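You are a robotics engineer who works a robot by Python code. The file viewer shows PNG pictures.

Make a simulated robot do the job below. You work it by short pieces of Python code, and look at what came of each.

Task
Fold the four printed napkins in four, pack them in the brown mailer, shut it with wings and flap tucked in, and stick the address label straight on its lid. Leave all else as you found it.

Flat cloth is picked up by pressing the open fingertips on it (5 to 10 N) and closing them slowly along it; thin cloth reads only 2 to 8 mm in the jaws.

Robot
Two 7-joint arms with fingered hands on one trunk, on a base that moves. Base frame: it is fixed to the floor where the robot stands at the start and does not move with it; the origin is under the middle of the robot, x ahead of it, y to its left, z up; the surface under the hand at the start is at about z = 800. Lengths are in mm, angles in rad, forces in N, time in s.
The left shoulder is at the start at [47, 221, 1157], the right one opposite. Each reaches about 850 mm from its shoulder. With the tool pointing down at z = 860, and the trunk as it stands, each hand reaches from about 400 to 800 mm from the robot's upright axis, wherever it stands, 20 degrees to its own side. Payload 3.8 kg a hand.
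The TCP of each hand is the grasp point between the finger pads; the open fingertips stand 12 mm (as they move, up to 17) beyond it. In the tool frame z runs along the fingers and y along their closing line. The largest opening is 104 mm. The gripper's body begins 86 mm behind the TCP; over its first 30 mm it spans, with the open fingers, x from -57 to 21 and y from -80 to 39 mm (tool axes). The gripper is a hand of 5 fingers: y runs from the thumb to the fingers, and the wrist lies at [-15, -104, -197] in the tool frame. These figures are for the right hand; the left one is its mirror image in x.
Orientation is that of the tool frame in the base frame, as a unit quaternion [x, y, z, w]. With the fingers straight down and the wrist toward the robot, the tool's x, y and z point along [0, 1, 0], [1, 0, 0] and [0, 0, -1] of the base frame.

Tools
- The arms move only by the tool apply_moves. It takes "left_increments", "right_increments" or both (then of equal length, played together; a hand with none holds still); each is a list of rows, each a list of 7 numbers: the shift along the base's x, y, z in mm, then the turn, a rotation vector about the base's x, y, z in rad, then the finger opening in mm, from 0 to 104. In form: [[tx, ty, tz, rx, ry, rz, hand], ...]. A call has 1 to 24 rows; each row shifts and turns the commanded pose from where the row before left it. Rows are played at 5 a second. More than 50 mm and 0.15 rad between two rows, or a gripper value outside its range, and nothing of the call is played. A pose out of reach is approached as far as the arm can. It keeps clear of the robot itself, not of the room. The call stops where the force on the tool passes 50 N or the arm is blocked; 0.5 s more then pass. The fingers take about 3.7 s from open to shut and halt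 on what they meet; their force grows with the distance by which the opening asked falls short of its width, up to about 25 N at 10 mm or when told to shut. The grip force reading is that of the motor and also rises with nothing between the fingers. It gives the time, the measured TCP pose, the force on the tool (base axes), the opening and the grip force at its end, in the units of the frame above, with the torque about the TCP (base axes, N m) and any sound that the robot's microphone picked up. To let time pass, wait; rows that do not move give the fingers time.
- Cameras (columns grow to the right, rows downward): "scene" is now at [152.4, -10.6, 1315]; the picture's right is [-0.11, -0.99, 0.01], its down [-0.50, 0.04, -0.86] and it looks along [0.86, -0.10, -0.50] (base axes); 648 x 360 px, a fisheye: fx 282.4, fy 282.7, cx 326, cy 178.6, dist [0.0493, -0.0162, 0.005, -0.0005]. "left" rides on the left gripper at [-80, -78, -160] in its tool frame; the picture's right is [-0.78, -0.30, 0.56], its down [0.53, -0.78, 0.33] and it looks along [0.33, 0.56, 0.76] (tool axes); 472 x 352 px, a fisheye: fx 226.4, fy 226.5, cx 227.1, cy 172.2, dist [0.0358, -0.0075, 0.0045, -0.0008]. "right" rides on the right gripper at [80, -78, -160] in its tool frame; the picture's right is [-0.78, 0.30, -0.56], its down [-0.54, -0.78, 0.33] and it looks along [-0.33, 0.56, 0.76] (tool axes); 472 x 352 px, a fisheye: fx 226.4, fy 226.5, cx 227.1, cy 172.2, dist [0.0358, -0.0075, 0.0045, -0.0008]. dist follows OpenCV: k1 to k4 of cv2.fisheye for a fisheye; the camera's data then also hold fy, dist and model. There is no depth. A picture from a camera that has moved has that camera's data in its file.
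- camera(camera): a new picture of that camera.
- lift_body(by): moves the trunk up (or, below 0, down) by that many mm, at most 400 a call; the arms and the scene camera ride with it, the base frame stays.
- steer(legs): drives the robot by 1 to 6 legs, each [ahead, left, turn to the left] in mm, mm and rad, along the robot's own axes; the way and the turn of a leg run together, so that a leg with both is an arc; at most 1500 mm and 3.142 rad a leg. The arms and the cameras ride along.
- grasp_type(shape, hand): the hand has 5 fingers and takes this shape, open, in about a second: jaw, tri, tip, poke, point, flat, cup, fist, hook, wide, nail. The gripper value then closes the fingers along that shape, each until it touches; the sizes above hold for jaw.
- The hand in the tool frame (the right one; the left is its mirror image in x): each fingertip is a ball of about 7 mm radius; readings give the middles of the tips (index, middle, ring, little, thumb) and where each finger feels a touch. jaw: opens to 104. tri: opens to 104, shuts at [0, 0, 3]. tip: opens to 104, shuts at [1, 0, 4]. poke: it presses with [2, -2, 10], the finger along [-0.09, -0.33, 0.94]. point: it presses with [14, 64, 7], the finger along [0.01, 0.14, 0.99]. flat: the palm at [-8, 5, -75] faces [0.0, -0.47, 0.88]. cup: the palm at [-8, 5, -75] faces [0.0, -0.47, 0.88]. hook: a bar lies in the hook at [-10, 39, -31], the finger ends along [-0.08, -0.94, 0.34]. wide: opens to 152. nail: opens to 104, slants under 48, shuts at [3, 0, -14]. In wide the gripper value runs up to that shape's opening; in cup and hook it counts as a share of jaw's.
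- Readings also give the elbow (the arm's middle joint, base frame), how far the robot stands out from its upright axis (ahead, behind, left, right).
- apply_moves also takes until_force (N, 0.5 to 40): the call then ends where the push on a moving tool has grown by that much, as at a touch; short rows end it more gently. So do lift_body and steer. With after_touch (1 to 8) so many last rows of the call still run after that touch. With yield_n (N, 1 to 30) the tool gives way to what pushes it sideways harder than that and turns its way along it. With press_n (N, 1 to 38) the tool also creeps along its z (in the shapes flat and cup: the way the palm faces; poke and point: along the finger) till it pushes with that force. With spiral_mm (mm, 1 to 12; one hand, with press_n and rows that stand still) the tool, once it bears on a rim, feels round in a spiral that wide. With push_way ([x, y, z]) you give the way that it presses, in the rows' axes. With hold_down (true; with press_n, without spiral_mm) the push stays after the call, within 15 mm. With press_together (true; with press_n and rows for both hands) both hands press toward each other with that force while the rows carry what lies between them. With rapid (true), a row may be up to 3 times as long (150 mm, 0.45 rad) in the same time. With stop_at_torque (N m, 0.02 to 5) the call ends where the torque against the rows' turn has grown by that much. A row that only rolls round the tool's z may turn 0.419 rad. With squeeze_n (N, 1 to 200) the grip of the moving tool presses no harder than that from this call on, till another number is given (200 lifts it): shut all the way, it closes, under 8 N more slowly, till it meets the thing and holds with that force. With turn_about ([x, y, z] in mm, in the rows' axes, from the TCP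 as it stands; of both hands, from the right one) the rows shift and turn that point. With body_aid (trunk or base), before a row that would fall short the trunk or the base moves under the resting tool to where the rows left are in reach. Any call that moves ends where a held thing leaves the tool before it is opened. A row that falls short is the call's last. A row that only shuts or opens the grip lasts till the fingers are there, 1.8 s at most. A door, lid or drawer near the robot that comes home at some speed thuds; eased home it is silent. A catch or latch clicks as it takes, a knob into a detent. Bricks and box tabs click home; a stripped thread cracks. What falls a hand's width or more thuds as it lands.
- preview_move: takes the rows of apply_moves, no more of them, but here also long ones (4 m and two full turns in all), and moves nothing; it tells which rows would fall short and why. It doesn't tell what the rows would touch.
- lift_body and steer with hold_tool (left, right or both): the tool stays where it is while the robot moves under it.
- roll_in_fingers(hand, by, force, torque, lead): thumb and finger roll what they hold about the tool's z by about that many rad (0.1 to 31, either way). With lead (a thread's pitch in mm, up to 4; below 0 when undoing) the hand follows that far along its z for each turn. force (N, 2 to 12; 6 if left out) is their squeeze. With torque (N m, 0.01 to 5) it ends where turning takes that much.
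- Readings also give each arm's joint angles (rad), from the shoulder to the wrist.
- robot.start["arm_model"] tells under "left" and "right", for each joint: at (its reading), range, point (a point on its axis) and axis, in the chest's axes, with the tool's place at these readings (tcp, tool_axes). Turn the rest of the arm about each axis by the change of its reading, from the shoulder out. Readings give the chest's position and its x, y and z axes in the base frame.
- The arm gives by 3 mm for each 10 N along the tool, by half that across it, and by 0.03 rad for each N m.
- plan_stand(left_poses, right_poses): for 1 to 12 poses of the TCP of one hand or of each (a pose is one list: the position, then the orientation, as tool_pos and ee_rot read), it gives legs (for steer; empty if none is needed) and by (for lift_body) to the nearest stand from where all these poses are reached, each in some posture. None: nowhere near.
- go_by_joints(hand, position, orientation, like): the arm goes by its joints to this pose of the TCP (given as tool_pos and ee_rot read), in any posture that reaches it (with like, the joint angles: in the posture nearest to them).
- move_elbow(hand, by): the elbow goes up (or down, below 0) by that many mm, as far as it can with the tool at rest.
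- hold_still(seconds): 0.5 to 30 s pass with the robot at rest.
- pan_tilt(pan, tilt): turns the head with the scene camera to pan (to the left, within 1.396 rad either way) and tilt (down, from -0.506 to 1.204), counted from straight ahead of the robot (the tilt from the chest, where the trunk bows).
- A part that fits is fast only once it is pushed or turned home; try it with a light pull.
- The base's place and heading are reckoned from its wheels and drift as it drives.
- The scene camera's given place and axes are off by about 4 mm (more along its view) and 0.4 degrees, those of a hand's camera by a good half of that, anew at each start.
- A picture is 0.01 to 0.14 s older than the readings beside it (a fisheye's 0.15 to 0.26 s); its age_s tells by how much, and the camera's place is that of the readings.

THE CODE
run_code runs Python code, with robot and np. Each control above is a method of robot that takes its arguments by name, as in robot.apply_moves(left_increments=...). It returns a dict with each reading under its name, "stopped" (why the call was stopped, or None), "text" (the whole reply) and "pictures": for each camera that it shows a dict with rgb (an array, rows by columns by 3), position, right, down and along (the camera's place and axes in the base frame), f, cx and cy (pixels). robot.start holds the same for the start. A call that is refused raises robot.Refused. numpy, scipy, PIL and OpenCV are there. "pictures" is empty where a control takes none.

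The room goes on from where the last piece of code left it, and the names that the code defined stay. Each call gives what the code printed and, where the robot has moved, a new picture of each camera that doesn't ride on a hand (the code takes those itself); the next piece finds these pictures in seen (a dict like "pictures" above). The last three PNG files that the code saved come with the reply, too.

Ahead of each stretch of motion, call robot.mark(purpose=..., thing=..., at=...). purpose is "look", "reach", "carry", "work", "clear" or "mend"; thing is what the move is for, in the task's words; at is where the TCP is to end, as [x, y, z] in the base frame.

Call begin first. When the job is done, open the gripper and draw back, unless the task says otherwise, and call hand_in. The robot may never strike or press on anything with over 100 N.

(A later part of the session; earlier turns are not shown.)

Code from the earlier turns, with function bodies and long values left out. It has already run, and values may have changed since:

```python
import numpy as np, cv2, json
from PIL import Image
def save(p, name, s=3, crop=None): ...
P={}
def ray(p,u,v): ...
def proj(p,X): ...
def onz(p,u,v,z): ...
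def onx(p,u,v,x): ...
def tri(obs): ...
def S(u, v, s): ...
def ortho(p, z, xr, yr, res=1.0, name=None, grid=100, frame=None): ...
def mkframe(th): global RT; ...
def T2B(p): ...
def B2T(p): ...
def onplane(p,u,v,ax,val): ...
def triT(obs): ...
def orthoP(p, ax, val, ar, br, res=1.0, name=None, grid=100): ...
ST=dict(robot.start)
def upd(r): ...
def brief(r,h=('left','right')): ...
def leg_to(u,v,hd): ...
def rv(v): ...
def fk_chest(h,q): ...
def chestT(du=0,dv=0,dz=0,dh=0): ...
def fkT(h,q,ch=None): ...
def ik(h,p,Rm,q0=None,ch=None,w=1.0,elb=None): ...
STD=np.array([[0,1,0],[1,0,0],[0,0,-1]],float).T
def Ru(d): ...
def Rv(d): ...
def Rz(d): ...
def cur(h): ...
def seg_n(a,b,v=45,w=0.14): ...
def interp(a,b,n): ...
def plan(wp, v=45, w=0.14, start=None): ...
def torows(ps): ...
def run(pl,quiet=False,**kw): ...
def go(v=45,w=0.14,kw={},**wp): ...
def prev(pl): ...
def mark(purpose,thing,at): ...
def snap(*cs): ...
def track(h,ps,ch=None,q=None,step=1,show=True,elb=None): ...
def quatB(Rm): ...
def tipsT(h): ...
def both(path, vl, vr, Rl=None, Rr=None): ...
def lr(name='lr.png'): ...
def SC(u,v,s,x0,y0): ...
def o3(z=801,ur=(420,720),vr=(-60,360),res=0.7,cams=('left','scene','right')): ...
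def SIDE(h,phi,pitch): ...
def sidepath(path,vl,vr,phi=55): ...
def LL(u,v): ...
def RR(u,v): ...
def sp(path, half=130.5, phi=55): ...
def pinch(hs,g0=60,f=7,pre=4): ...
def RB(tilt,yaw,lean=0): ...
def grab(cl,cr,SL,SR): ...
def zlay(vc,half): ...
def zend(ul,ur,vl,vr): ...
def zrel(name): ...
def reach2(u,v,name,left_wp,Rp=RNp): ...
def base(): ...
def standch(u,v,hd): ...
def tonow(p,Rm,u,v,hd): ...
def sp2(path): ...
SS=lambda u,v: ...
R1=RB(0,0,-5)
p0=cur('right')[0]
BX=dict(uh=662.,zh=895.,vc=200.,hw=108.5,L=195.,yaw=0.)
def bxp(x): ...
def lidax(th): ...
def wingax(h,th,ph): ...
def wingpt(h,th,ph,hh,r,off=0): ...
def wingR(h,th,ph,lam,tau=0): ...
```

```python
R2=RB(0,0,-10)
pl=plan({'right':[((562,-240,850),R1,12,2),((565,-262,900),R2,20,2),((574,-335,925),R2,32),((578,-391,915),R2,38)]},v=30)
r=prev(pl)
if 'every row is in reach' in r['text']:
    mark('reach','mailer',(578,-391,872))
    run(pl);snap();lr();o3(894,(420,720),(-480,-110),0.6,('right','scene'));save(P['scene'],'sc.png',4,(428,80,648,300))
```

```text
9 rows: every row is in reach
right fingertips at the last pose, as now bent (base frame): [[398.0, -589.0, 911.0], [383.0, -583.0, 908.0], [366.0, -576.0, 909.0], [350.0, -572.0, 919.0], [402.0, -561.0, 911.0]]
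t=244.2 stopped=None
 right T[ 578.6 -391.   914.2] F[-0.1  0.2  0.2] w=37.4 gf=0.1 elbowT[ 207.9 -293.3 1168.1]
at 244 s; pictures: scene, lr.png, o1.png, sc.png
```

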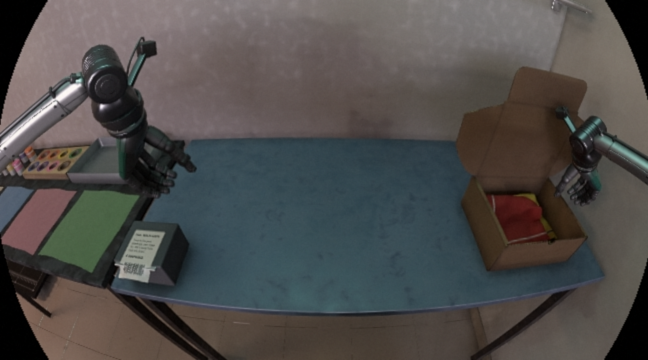

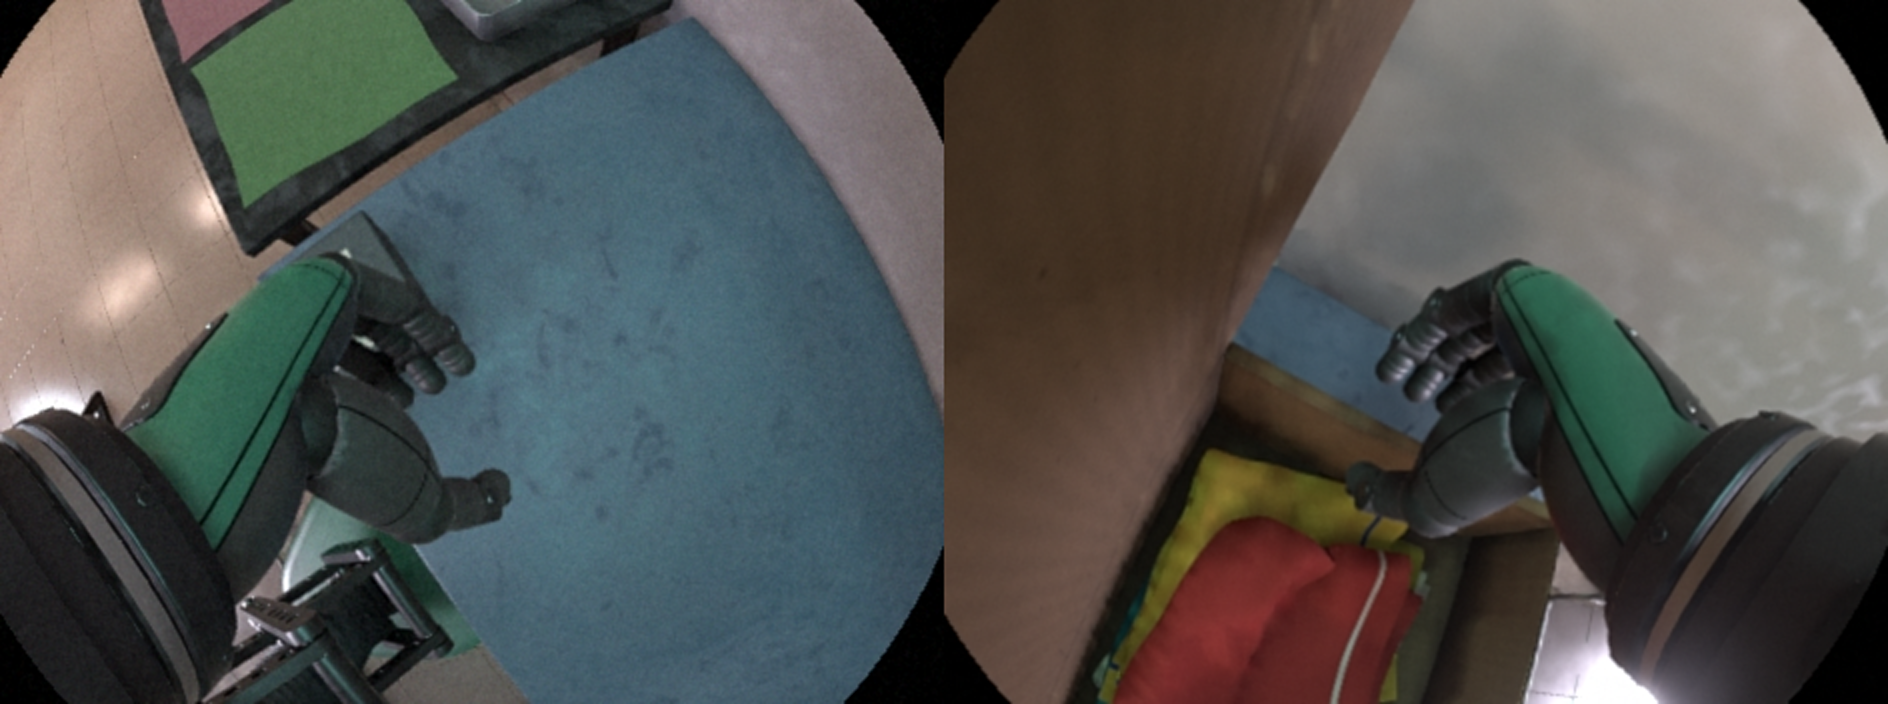

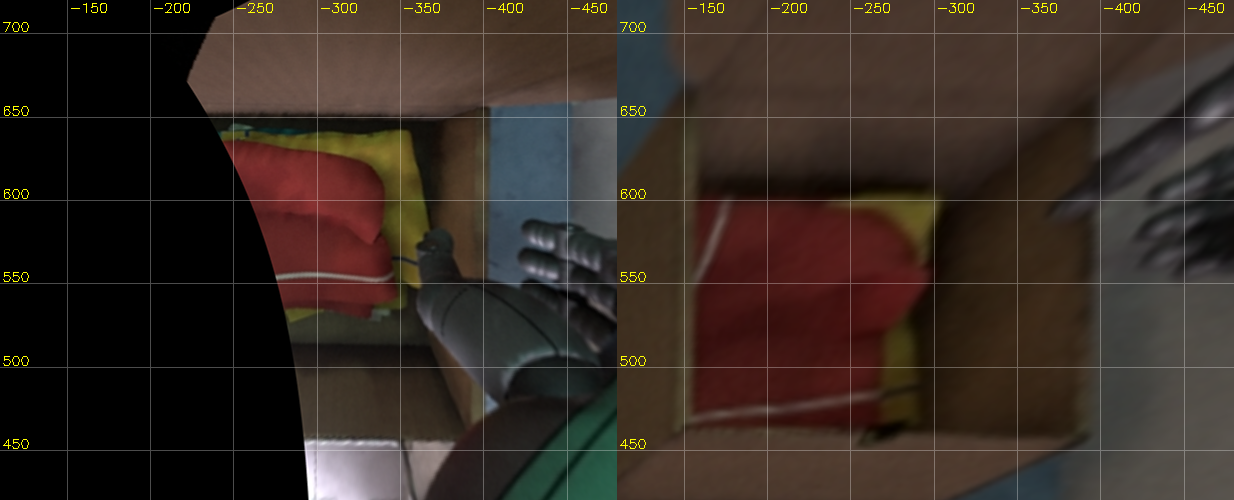

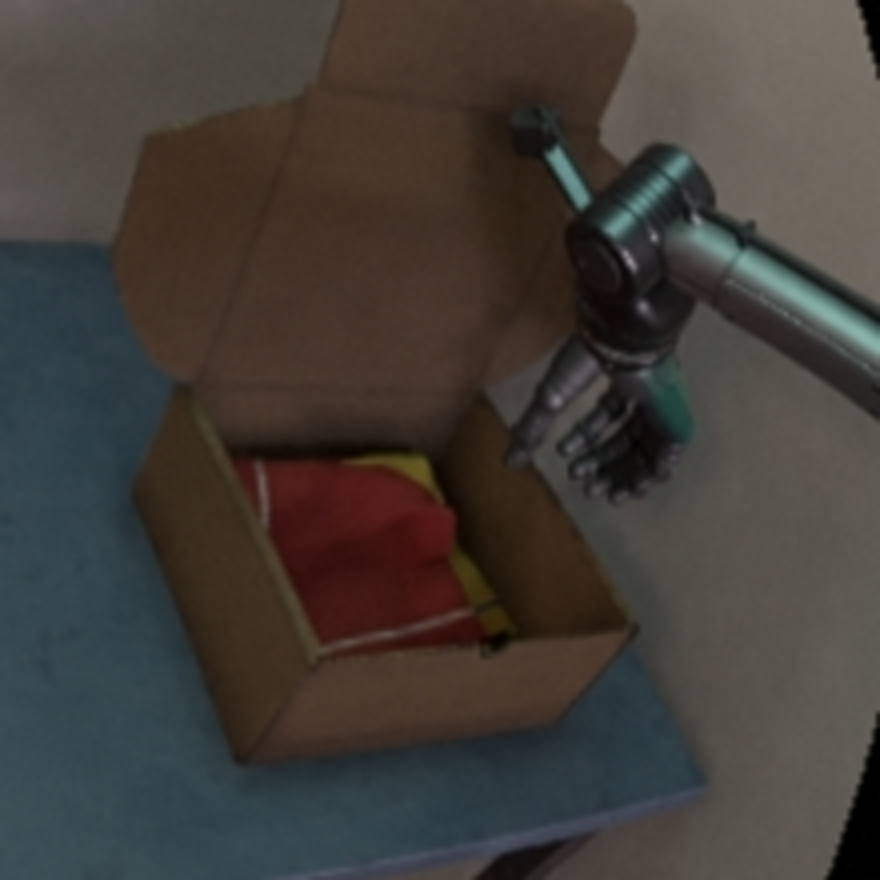

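```python
print('hump',triT([RR(1318,565),SS(447,520)]))
pl=plan({'right':[((578,-396,890),R2,34,2),((578,-396,872),R2,22,2),((578,-396,872),R2,0,1)]},v=30)
r=run(pl,squeeze_n=6)
r=robot.apply_moves(right_increments=[[0,0,0,0,0,0,0]]*2);brief(r,['right']);print(r['text'])
snap();lr();save(P['scene'],'sc.png',4,(428,80,648,300))
```

```text
hump (array([ 574.9, -329.8,  862.5]), array([3.5, 3.5]))
t=246.8 stopped=None
 right T[ 577.1 -396.1  872.1] F[-0.8 -0.1  1.1] w=3.6 gf=5.9 elbowT[ 213.4 -291.4 1162. ]
t=247.3 stopped=None
 right T[ 577.  -396.2  872.2] F[-0.9 -0.   0.7] w=3.6 gf=6.4 elbowT[ 213.4 -291.4 1162. ]
time: 247.3
left_tool_pos: [656.4, 227.3, 1009.8]
left_ee_rot: [0.212, 0.935, -0.274, 0.076]
left_force: [0.0, 0.1, -0.6]
left_mean force: [0.04, 0.18, -0.61]
left_wrist_torque: [-0.03, -0.02, -0.01]
left_gripper_width: 44.2
left_gripper_force: 0.0
left_shape: jaw
left_fingertips: [[-4.8, 29.2, 4.9], [10.2, 28.3, 3.9], [28.2, 30.2, -0.1], [43.9, 32.5, -12.4], [0.4, -29.8, 2.2]]
left_joint angles: [1.724, 1.208, -1.384, 2.053, 1.393, -1.667, 2.398]
left_elbow: [455.0, 553.9, 1161.0]
right_tool_pos: [393.7, -578.7, 872.2]
right_ee_rot: [0.979, -0.183, 0.086, 0.016]
right_force: [-0.8, 0.3, 0.7]
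right_mean force: [-0.78, 0.18, 0.86]
right_wrist_torque: [-0.01, -0.02, 0.12]
right_gripper_width: 3.6
right_gripper_force: 6.4
right_shape: jaw
right_fingertips: [[6.2, 8.4, 3.2], [-11.2, 8.1, 3.3], [-28.6, 9.2, -0.5], [-42.4, 6.9, -12.0], [0.7, -11.3, 3.0]]
right_touch: [[5.9, 2.7, 3.8], [-11.4, 2.8, 3.9], [-26.3, 0.8, 1.2], [-41.7, 2.1, -11.7], [-0.1, -7.0, 3.2]]
right_joint angles: [1.902, 1.237, -2.094, 1.367, 1.004, -1.239, 1.951]
right_elbow: [93.0, -349.0, 1162.0]
right joints allow a turn about the tool's z of: [1.047, -1.222]
trunk travel left (down, up): [-231.0, 225.0]
robot x, y, heading: [112.5, 171.2, -0.372]
stands out: [550.0, 370.0, 550.0, 640.0]
chest position: [121.1, 164.8, 1157.8]
chest axes: [[0.9235, -0.3592, -0.1345], [0.3625, 0.932, 0.0], [0.1254, -0.0488, 0.9909]]
head pan, tilt: [0.0, 0.579]
at 247 s; pictures: scene, lr.png, sc.png
```

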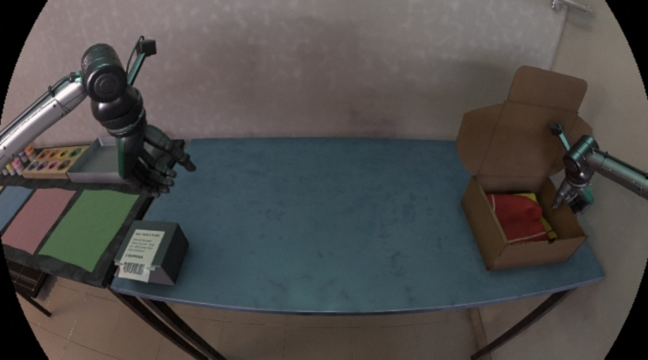

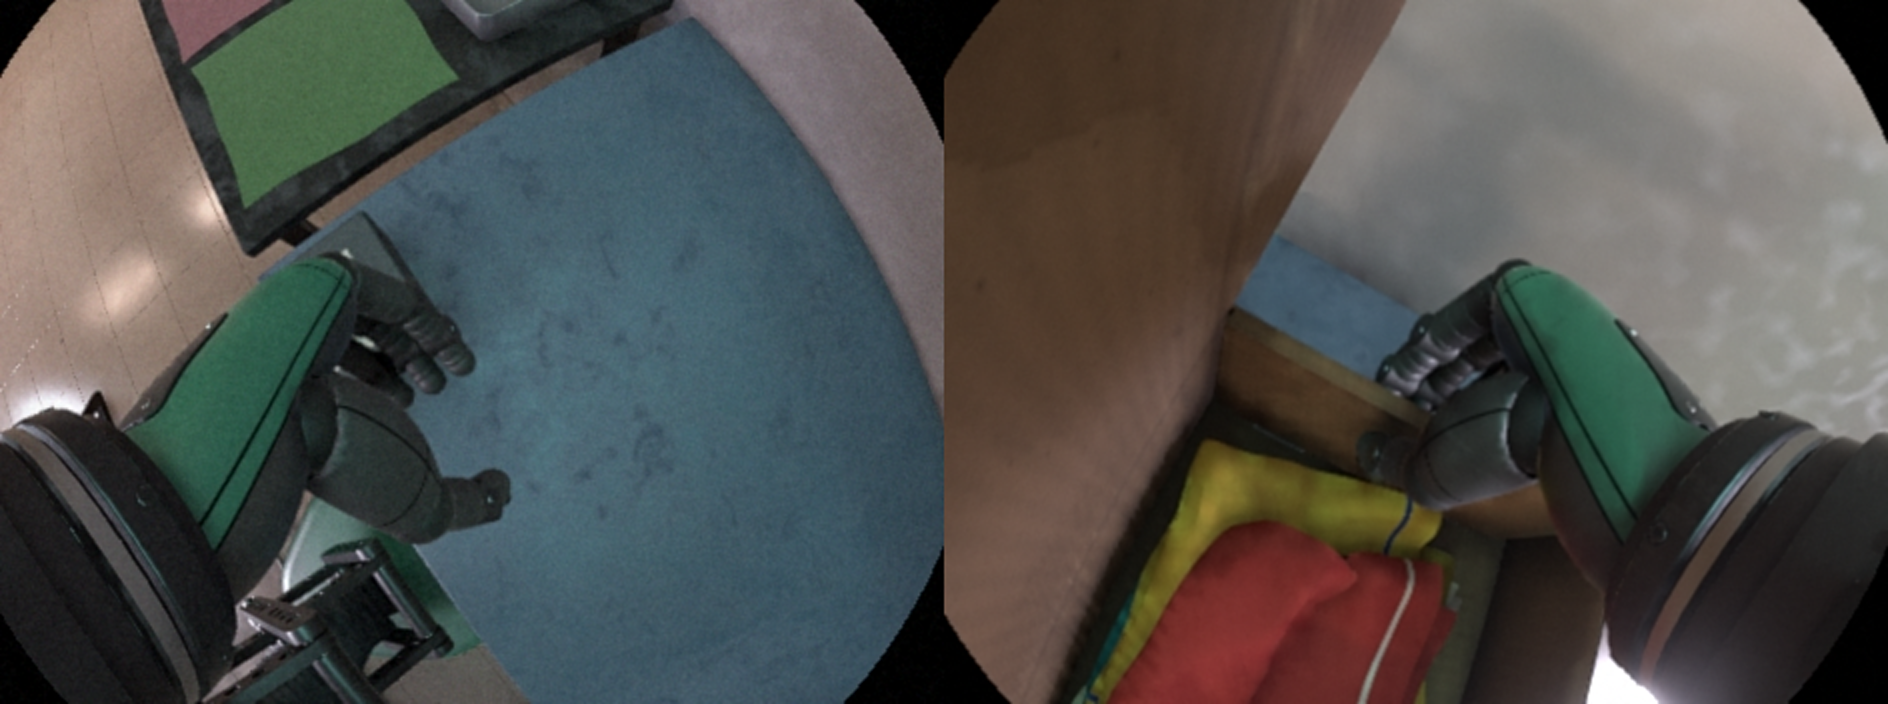

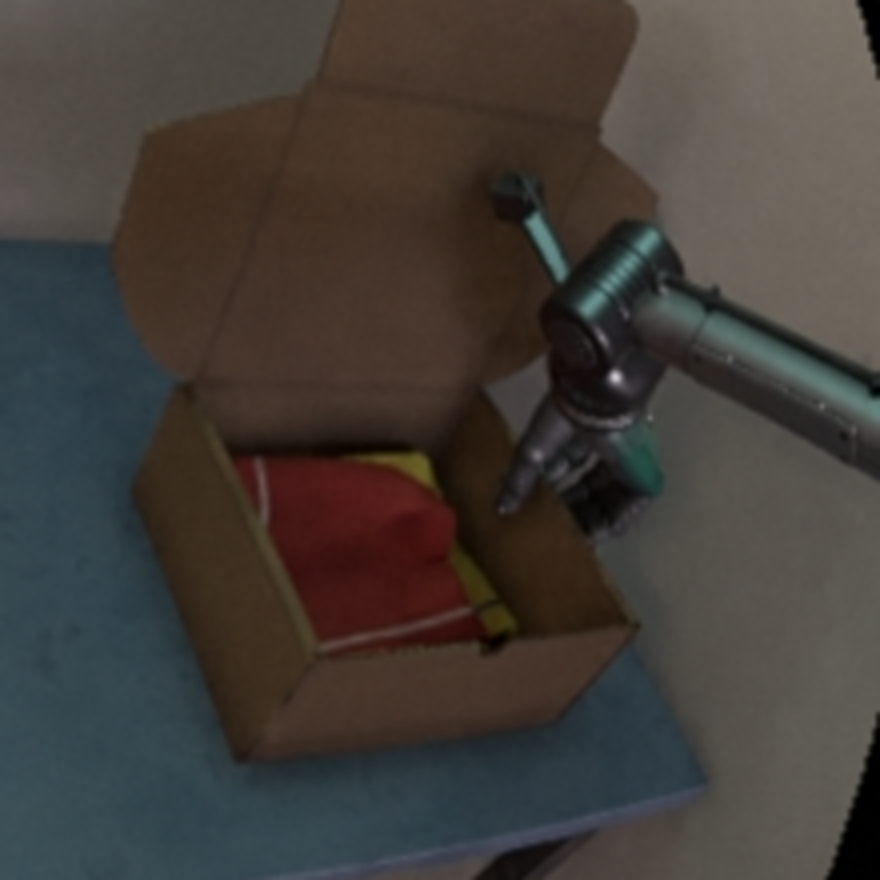

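```python
def ease(n):
    t=np.linspace(0,1,n+1);return t*t*(3-2*t)
p0,Rc=cur('right')
ps=[(np.array([577.,-396+473*s,872.]),R2,0.) for s in ease(20)];ps[0]=(p0,Rc,0.)
pl={'right':ps};r=prev(pl)
if 'every row is in reach' in r['text']:
    mark('carry','mailer',(577,77,872))
    r=run(pl);print(r['right_wrist_torque']);snap();lr();o3(894,(420,720),(30,370),0.6,('left','right','scene'));save(P['scene'],'sc.png',4,(200,30,450,290))
```

```text
20 rows: every row is in reach
right fingertips at the last pose, as now bent (base frame): [[569.0, -148.0, 869.0], [554.0, -142.0, 866.0], [538.0, -135.0, 867.0], [523.0, -129.0, 876.0], [571.0, -127.0, 869.0]]
t=251.6 stopped=None
 right T[577.9  76.8 871.6] F[-0.2 -0.2  0.1] w=3.6 gf=6.1 elbowT[ 376.9  -94.4 1158. ]
[-0.03, 0.03, -0.01]
at 252 s; pictures: scene, lr.png, o1.png, sc.png
```

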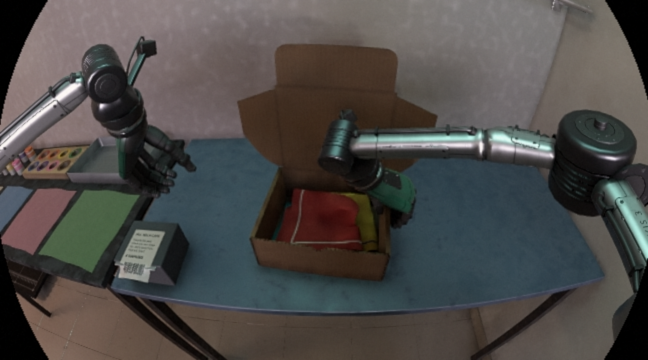

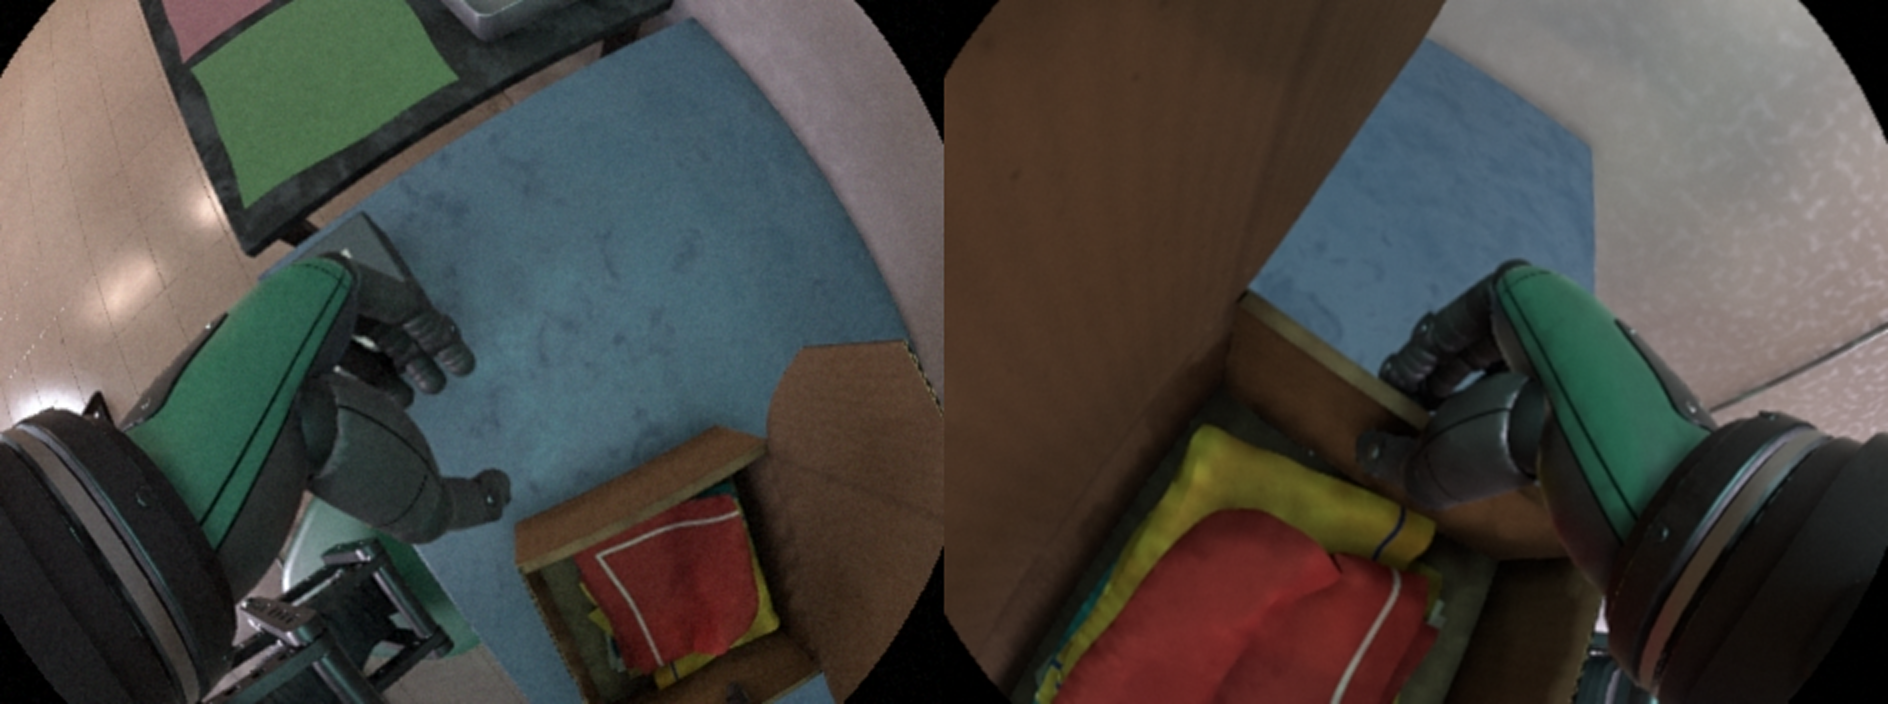

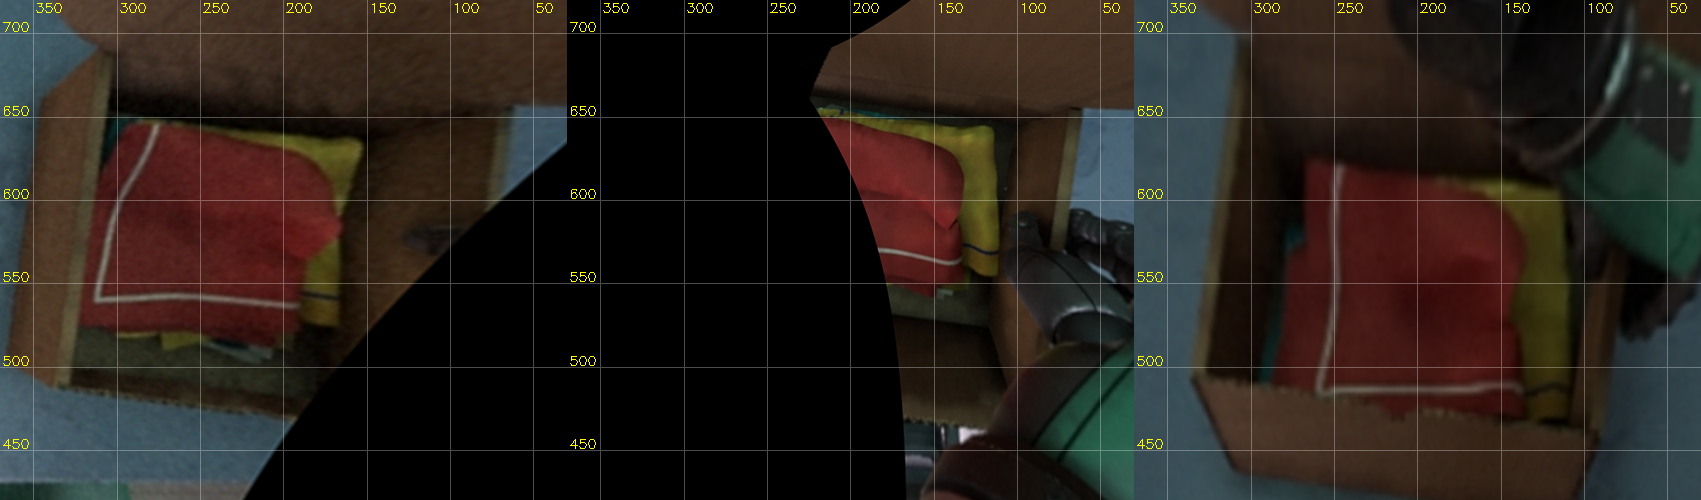

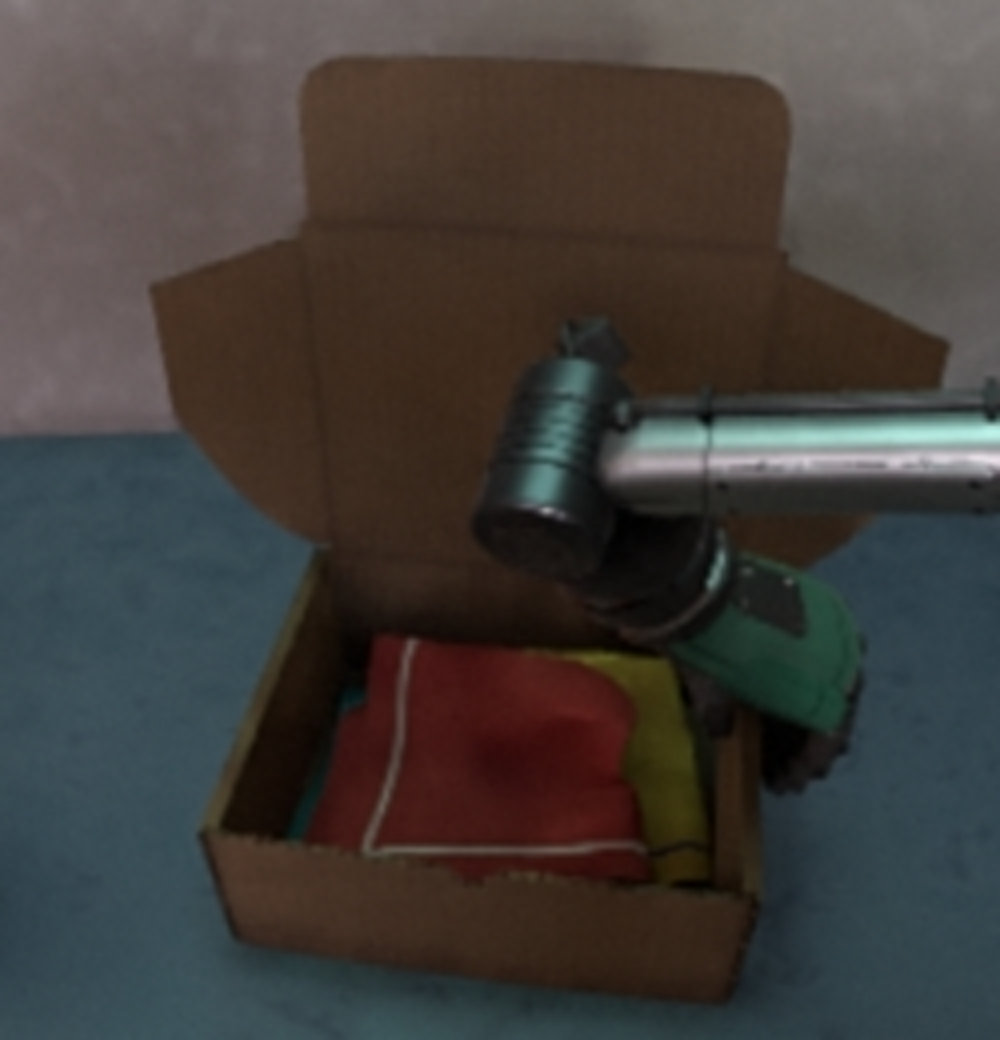

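```python
SS=lambda u,v:(P['scene'],*SC(u,v,4,200,30))
for n,a,b in [('FL rim',(519,570),(202,832)),('FL bot',(516,524),(238,938)),('hingeL',(767,438),(328,547)),('wing outer bot',(802,348),(175,415)),('wing top corner',(905,341),(151,288))]:
    print(n,triT([LL(*a),SS(*b)]))
print('FR bot',onplane(*SS(730,1002),2,799),'FL bot',onplane(*SS(238,938),2,799))
print('FR rim',onplane(*SS(762,897),2,894),'FL rim',onplane(*SS(202,832),2,894))
P6=dict(P)
```

```text
FL rim (array([489.1, 334. , 898.3]), array([1.4, 1.4]))
FL bot (array([489.8, 335.6, 807. ]), array([3.1, 3.1]))
hingeL (array([698.2, 304.1, 889. ]), array([4.8, 4.8]))
wing outer bot (array([702.8, 378.7, 979.8]), array([2., 2.]))
wing top corner (array([ 703.9,  378.3, 1056.1]), array([1.1, 1.1]))
FR bot [460.8  88.  799. ] FL bot [496.8 335.5 799. ]
FR rim [459.6  88.9 894. ] FL rim [493.4 334.4 894. ]
at 252 s; pictures: none, as the robot has not moved
```

```python
BX.update(uh=679.,vc=185.,zh=893.,yaw=-7.8)
def lidview(p,th,hr=(-100,300),wr=(-230,230),res=0.5,off=0):
    e1,n=lidax(th)
    def fr(q): return T2B(np.array([BX['uh'],BX['vc'],BX['zh']])+(q[:,:1]*e1+q[:,1:2]*np.array([0,1,0.])+off*n)@Rz(BX['yaw']).T)
    return ortho(p,0,hr,wr,res,None,50,fr)
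Image.fromarray(np.hstack([lidview(P['scene'],92),lidview(P['left'],92)])).save('o1.png')
```

```text
at 252 s; pictures: o1.png
```

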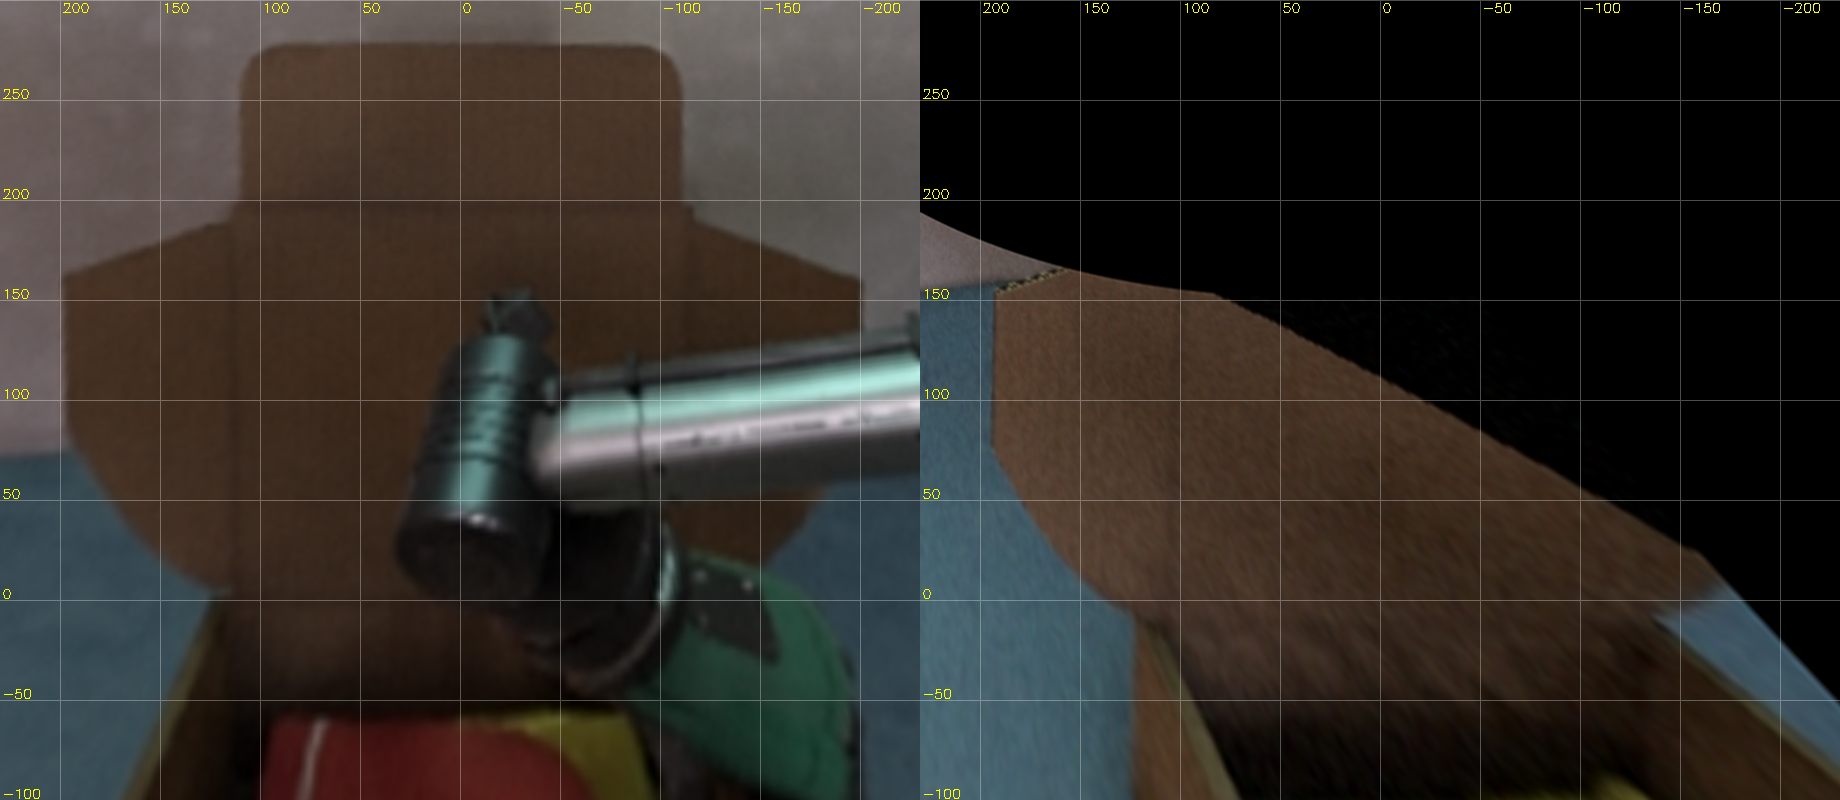

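```python
BX.update(uh=675.,vc=184.,zh=893.,yaw=-7.8,hw=113.,L=196.)
def flapax(th,ps):
    e1,n=lidax(th);a=np.radians(ps);return np.cos(a)*e1+np.sin(a)*n,-np.cos(a)*n+np.sin(a)*e1
def flappt(th,ps,rho,w=0,off=0):
    e1,n=lidax(th);f,m=flapax(th,ps);return bxp(BX['L']*e1+rho*f+off*m+np.array([0,w,0.]))
def flapR(th,ps):
    f,m=flapax(th,ps);z=-f;y=m;return Rz(BX['yaw'])@np.stack([np.cross(y,z),y,z],1)
Rf=flapR(92,8)
pl=plan({'right':[((578,76,874),R2,24,2),((577,76,915),R2,34,2),((565,100,1040),Rz(35)@R2,40),((590,160,1185),Rz(-15)@Rv(-10)@STD,42),(flappt(92,5,106,5),Rf,42)]},v=40)
r=prev(pl)
track('right',pl['right'],step=4)
print('fold');q=track('right',[(flappt(92,a,60,5),flapR(92,a)) for a in range(5,101,10)],q=track('right',pl['right'],show=False),step=3)
```

```text
18 rows: every row is in reach
right fingertips at the last pose, as now bent (base frame): [[710.0, -69.0, 1192.0], [700.0, -83.0, 1192.0], [692.0, -97.0, 1196.0], [684.0, -109.0, 1208.0], [689.0, -63.0, 1191.0]]
0 [577.9  76.8 871.6] q [1.75, 0.34, -1.89, 1.52, 1.24, -1.82, 2.81] e 0.0 0.00 elb [ 377.4  -94.4 1157.3] wr [ 528.5  182.3 1062.6]
4 [577.  76. 915.] q [1.82, 0.37, -1.84, 1.56, 1.29, -1.88, 2.78] e 0.0 0.00 elb [ 374.4 -102.  1178. ] wr [ 527.9  180.5 1106.6]
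8 [ 567.4   95.2 1015. ] q [2.02, 0.51, -1.77, 1.81, 1.26, -1.82, 2.37] e 0.0 0.00 elb [ 350.6 -139.4 1232.1] wr [ 475.   164.4 1206.6]
12 [ 577.5  130.  1112.5] q [2.18, 0.48, -1.68, 1.78, 1.26, -1.73, 1.85] e 0.0 0.00 elb [ 336.5 -133.3 1274.5] wr [ 456.   172.8 1295.4]
16 [ 619.   169.6 1188.2] q [2.24, 0.37, -1.61, 1.5, 1.28, -1.57, 1.32] e 0.0 0.00 elb [ 337.5 -100.9 1295.7] wr [ 485.9  184.1 1367.5]
18 [ 677.   188.8 1194.7] q [2.18, 0.21, -1.6, 1.14, 1.31, -1.46, 1.06] e 0.0 0.00 elb [ 352.5  -54.2 1286.3] wr [ 551.6  190.8 1380. ]
fold
0 [ 679.3  188.5 1148.8] q [2.11, 0.22, -1.62, 1.17, 1.31, -1.43, 1.09] e 0.0 0.00 elb [ 360.4  -59.6 1268.2] wr [ 563.7  189.1 1340.3]
3 [ 650.1  192.5 1139.2] q [2.15, 0.39, -1.77, 1.78, 0.74, -1.43, 1.63] e 0.0 0.00 elb [ 348.7 -106.9 1270.2] wr [ 454.8  204.  1247.7]
6 [ 629.5  195.3 1116.1] q [2.1, 0.3, -2.05, 1.97, 0.12, -1.72, 2.01] e 0.0 0.00 elb [ 362.7  -85.1 1250.7] wr [ 406.3  210.6 1112.6]
9 [ 623.1  196.2 1085.7] q [1.75, 0.22, -2.16, 1.73, -0.63, -1.98, 2.0] e 0.0 0.00 elb [ 383.3  -64.  1151.5] wr [431.3 207.2 971.1]
at 252 s; pictures: scene
```

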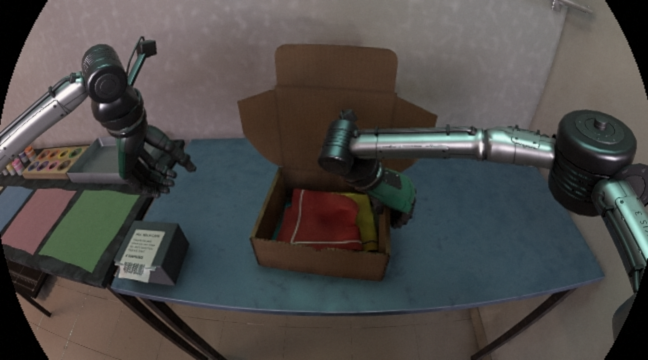

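```python
W0=-25
pl=plan({'right':[((578,76,874),R2,24,2),((577,76,915),R2,34,2),((565,95,1040),Rz(35)@R2,40),((590,140,1185),Rz(-15)@Rv(-10)@STD,42),(flappt(92,5,106,W0),Rf,42)]},v=40)
mark('clear','mailer',(577,76,915));run({'right':pl['right'][:5]},quiet=True)
mark('reach','flap',flappt(92,5,60,W0));run({'right':pl['right'][4:]})
snap();lr();save(P['scene'],'sc.png',4,(200,0,450,290))
Image.fromarray(np.hstack([lidview(P['scene'],92),lidview(P['right'],92)])).save('o1.png')
```

```text
t=256.2 stopped=None
 right T[ 672.2  159.6 1194.5] F[-0.2  0.  -0.1] w=40.6 gf=0.1 elbowT[ 346.8  -82.9 1287.9]
at 256 s; pictures: scene, lr.png, sc.png, o1.png
```

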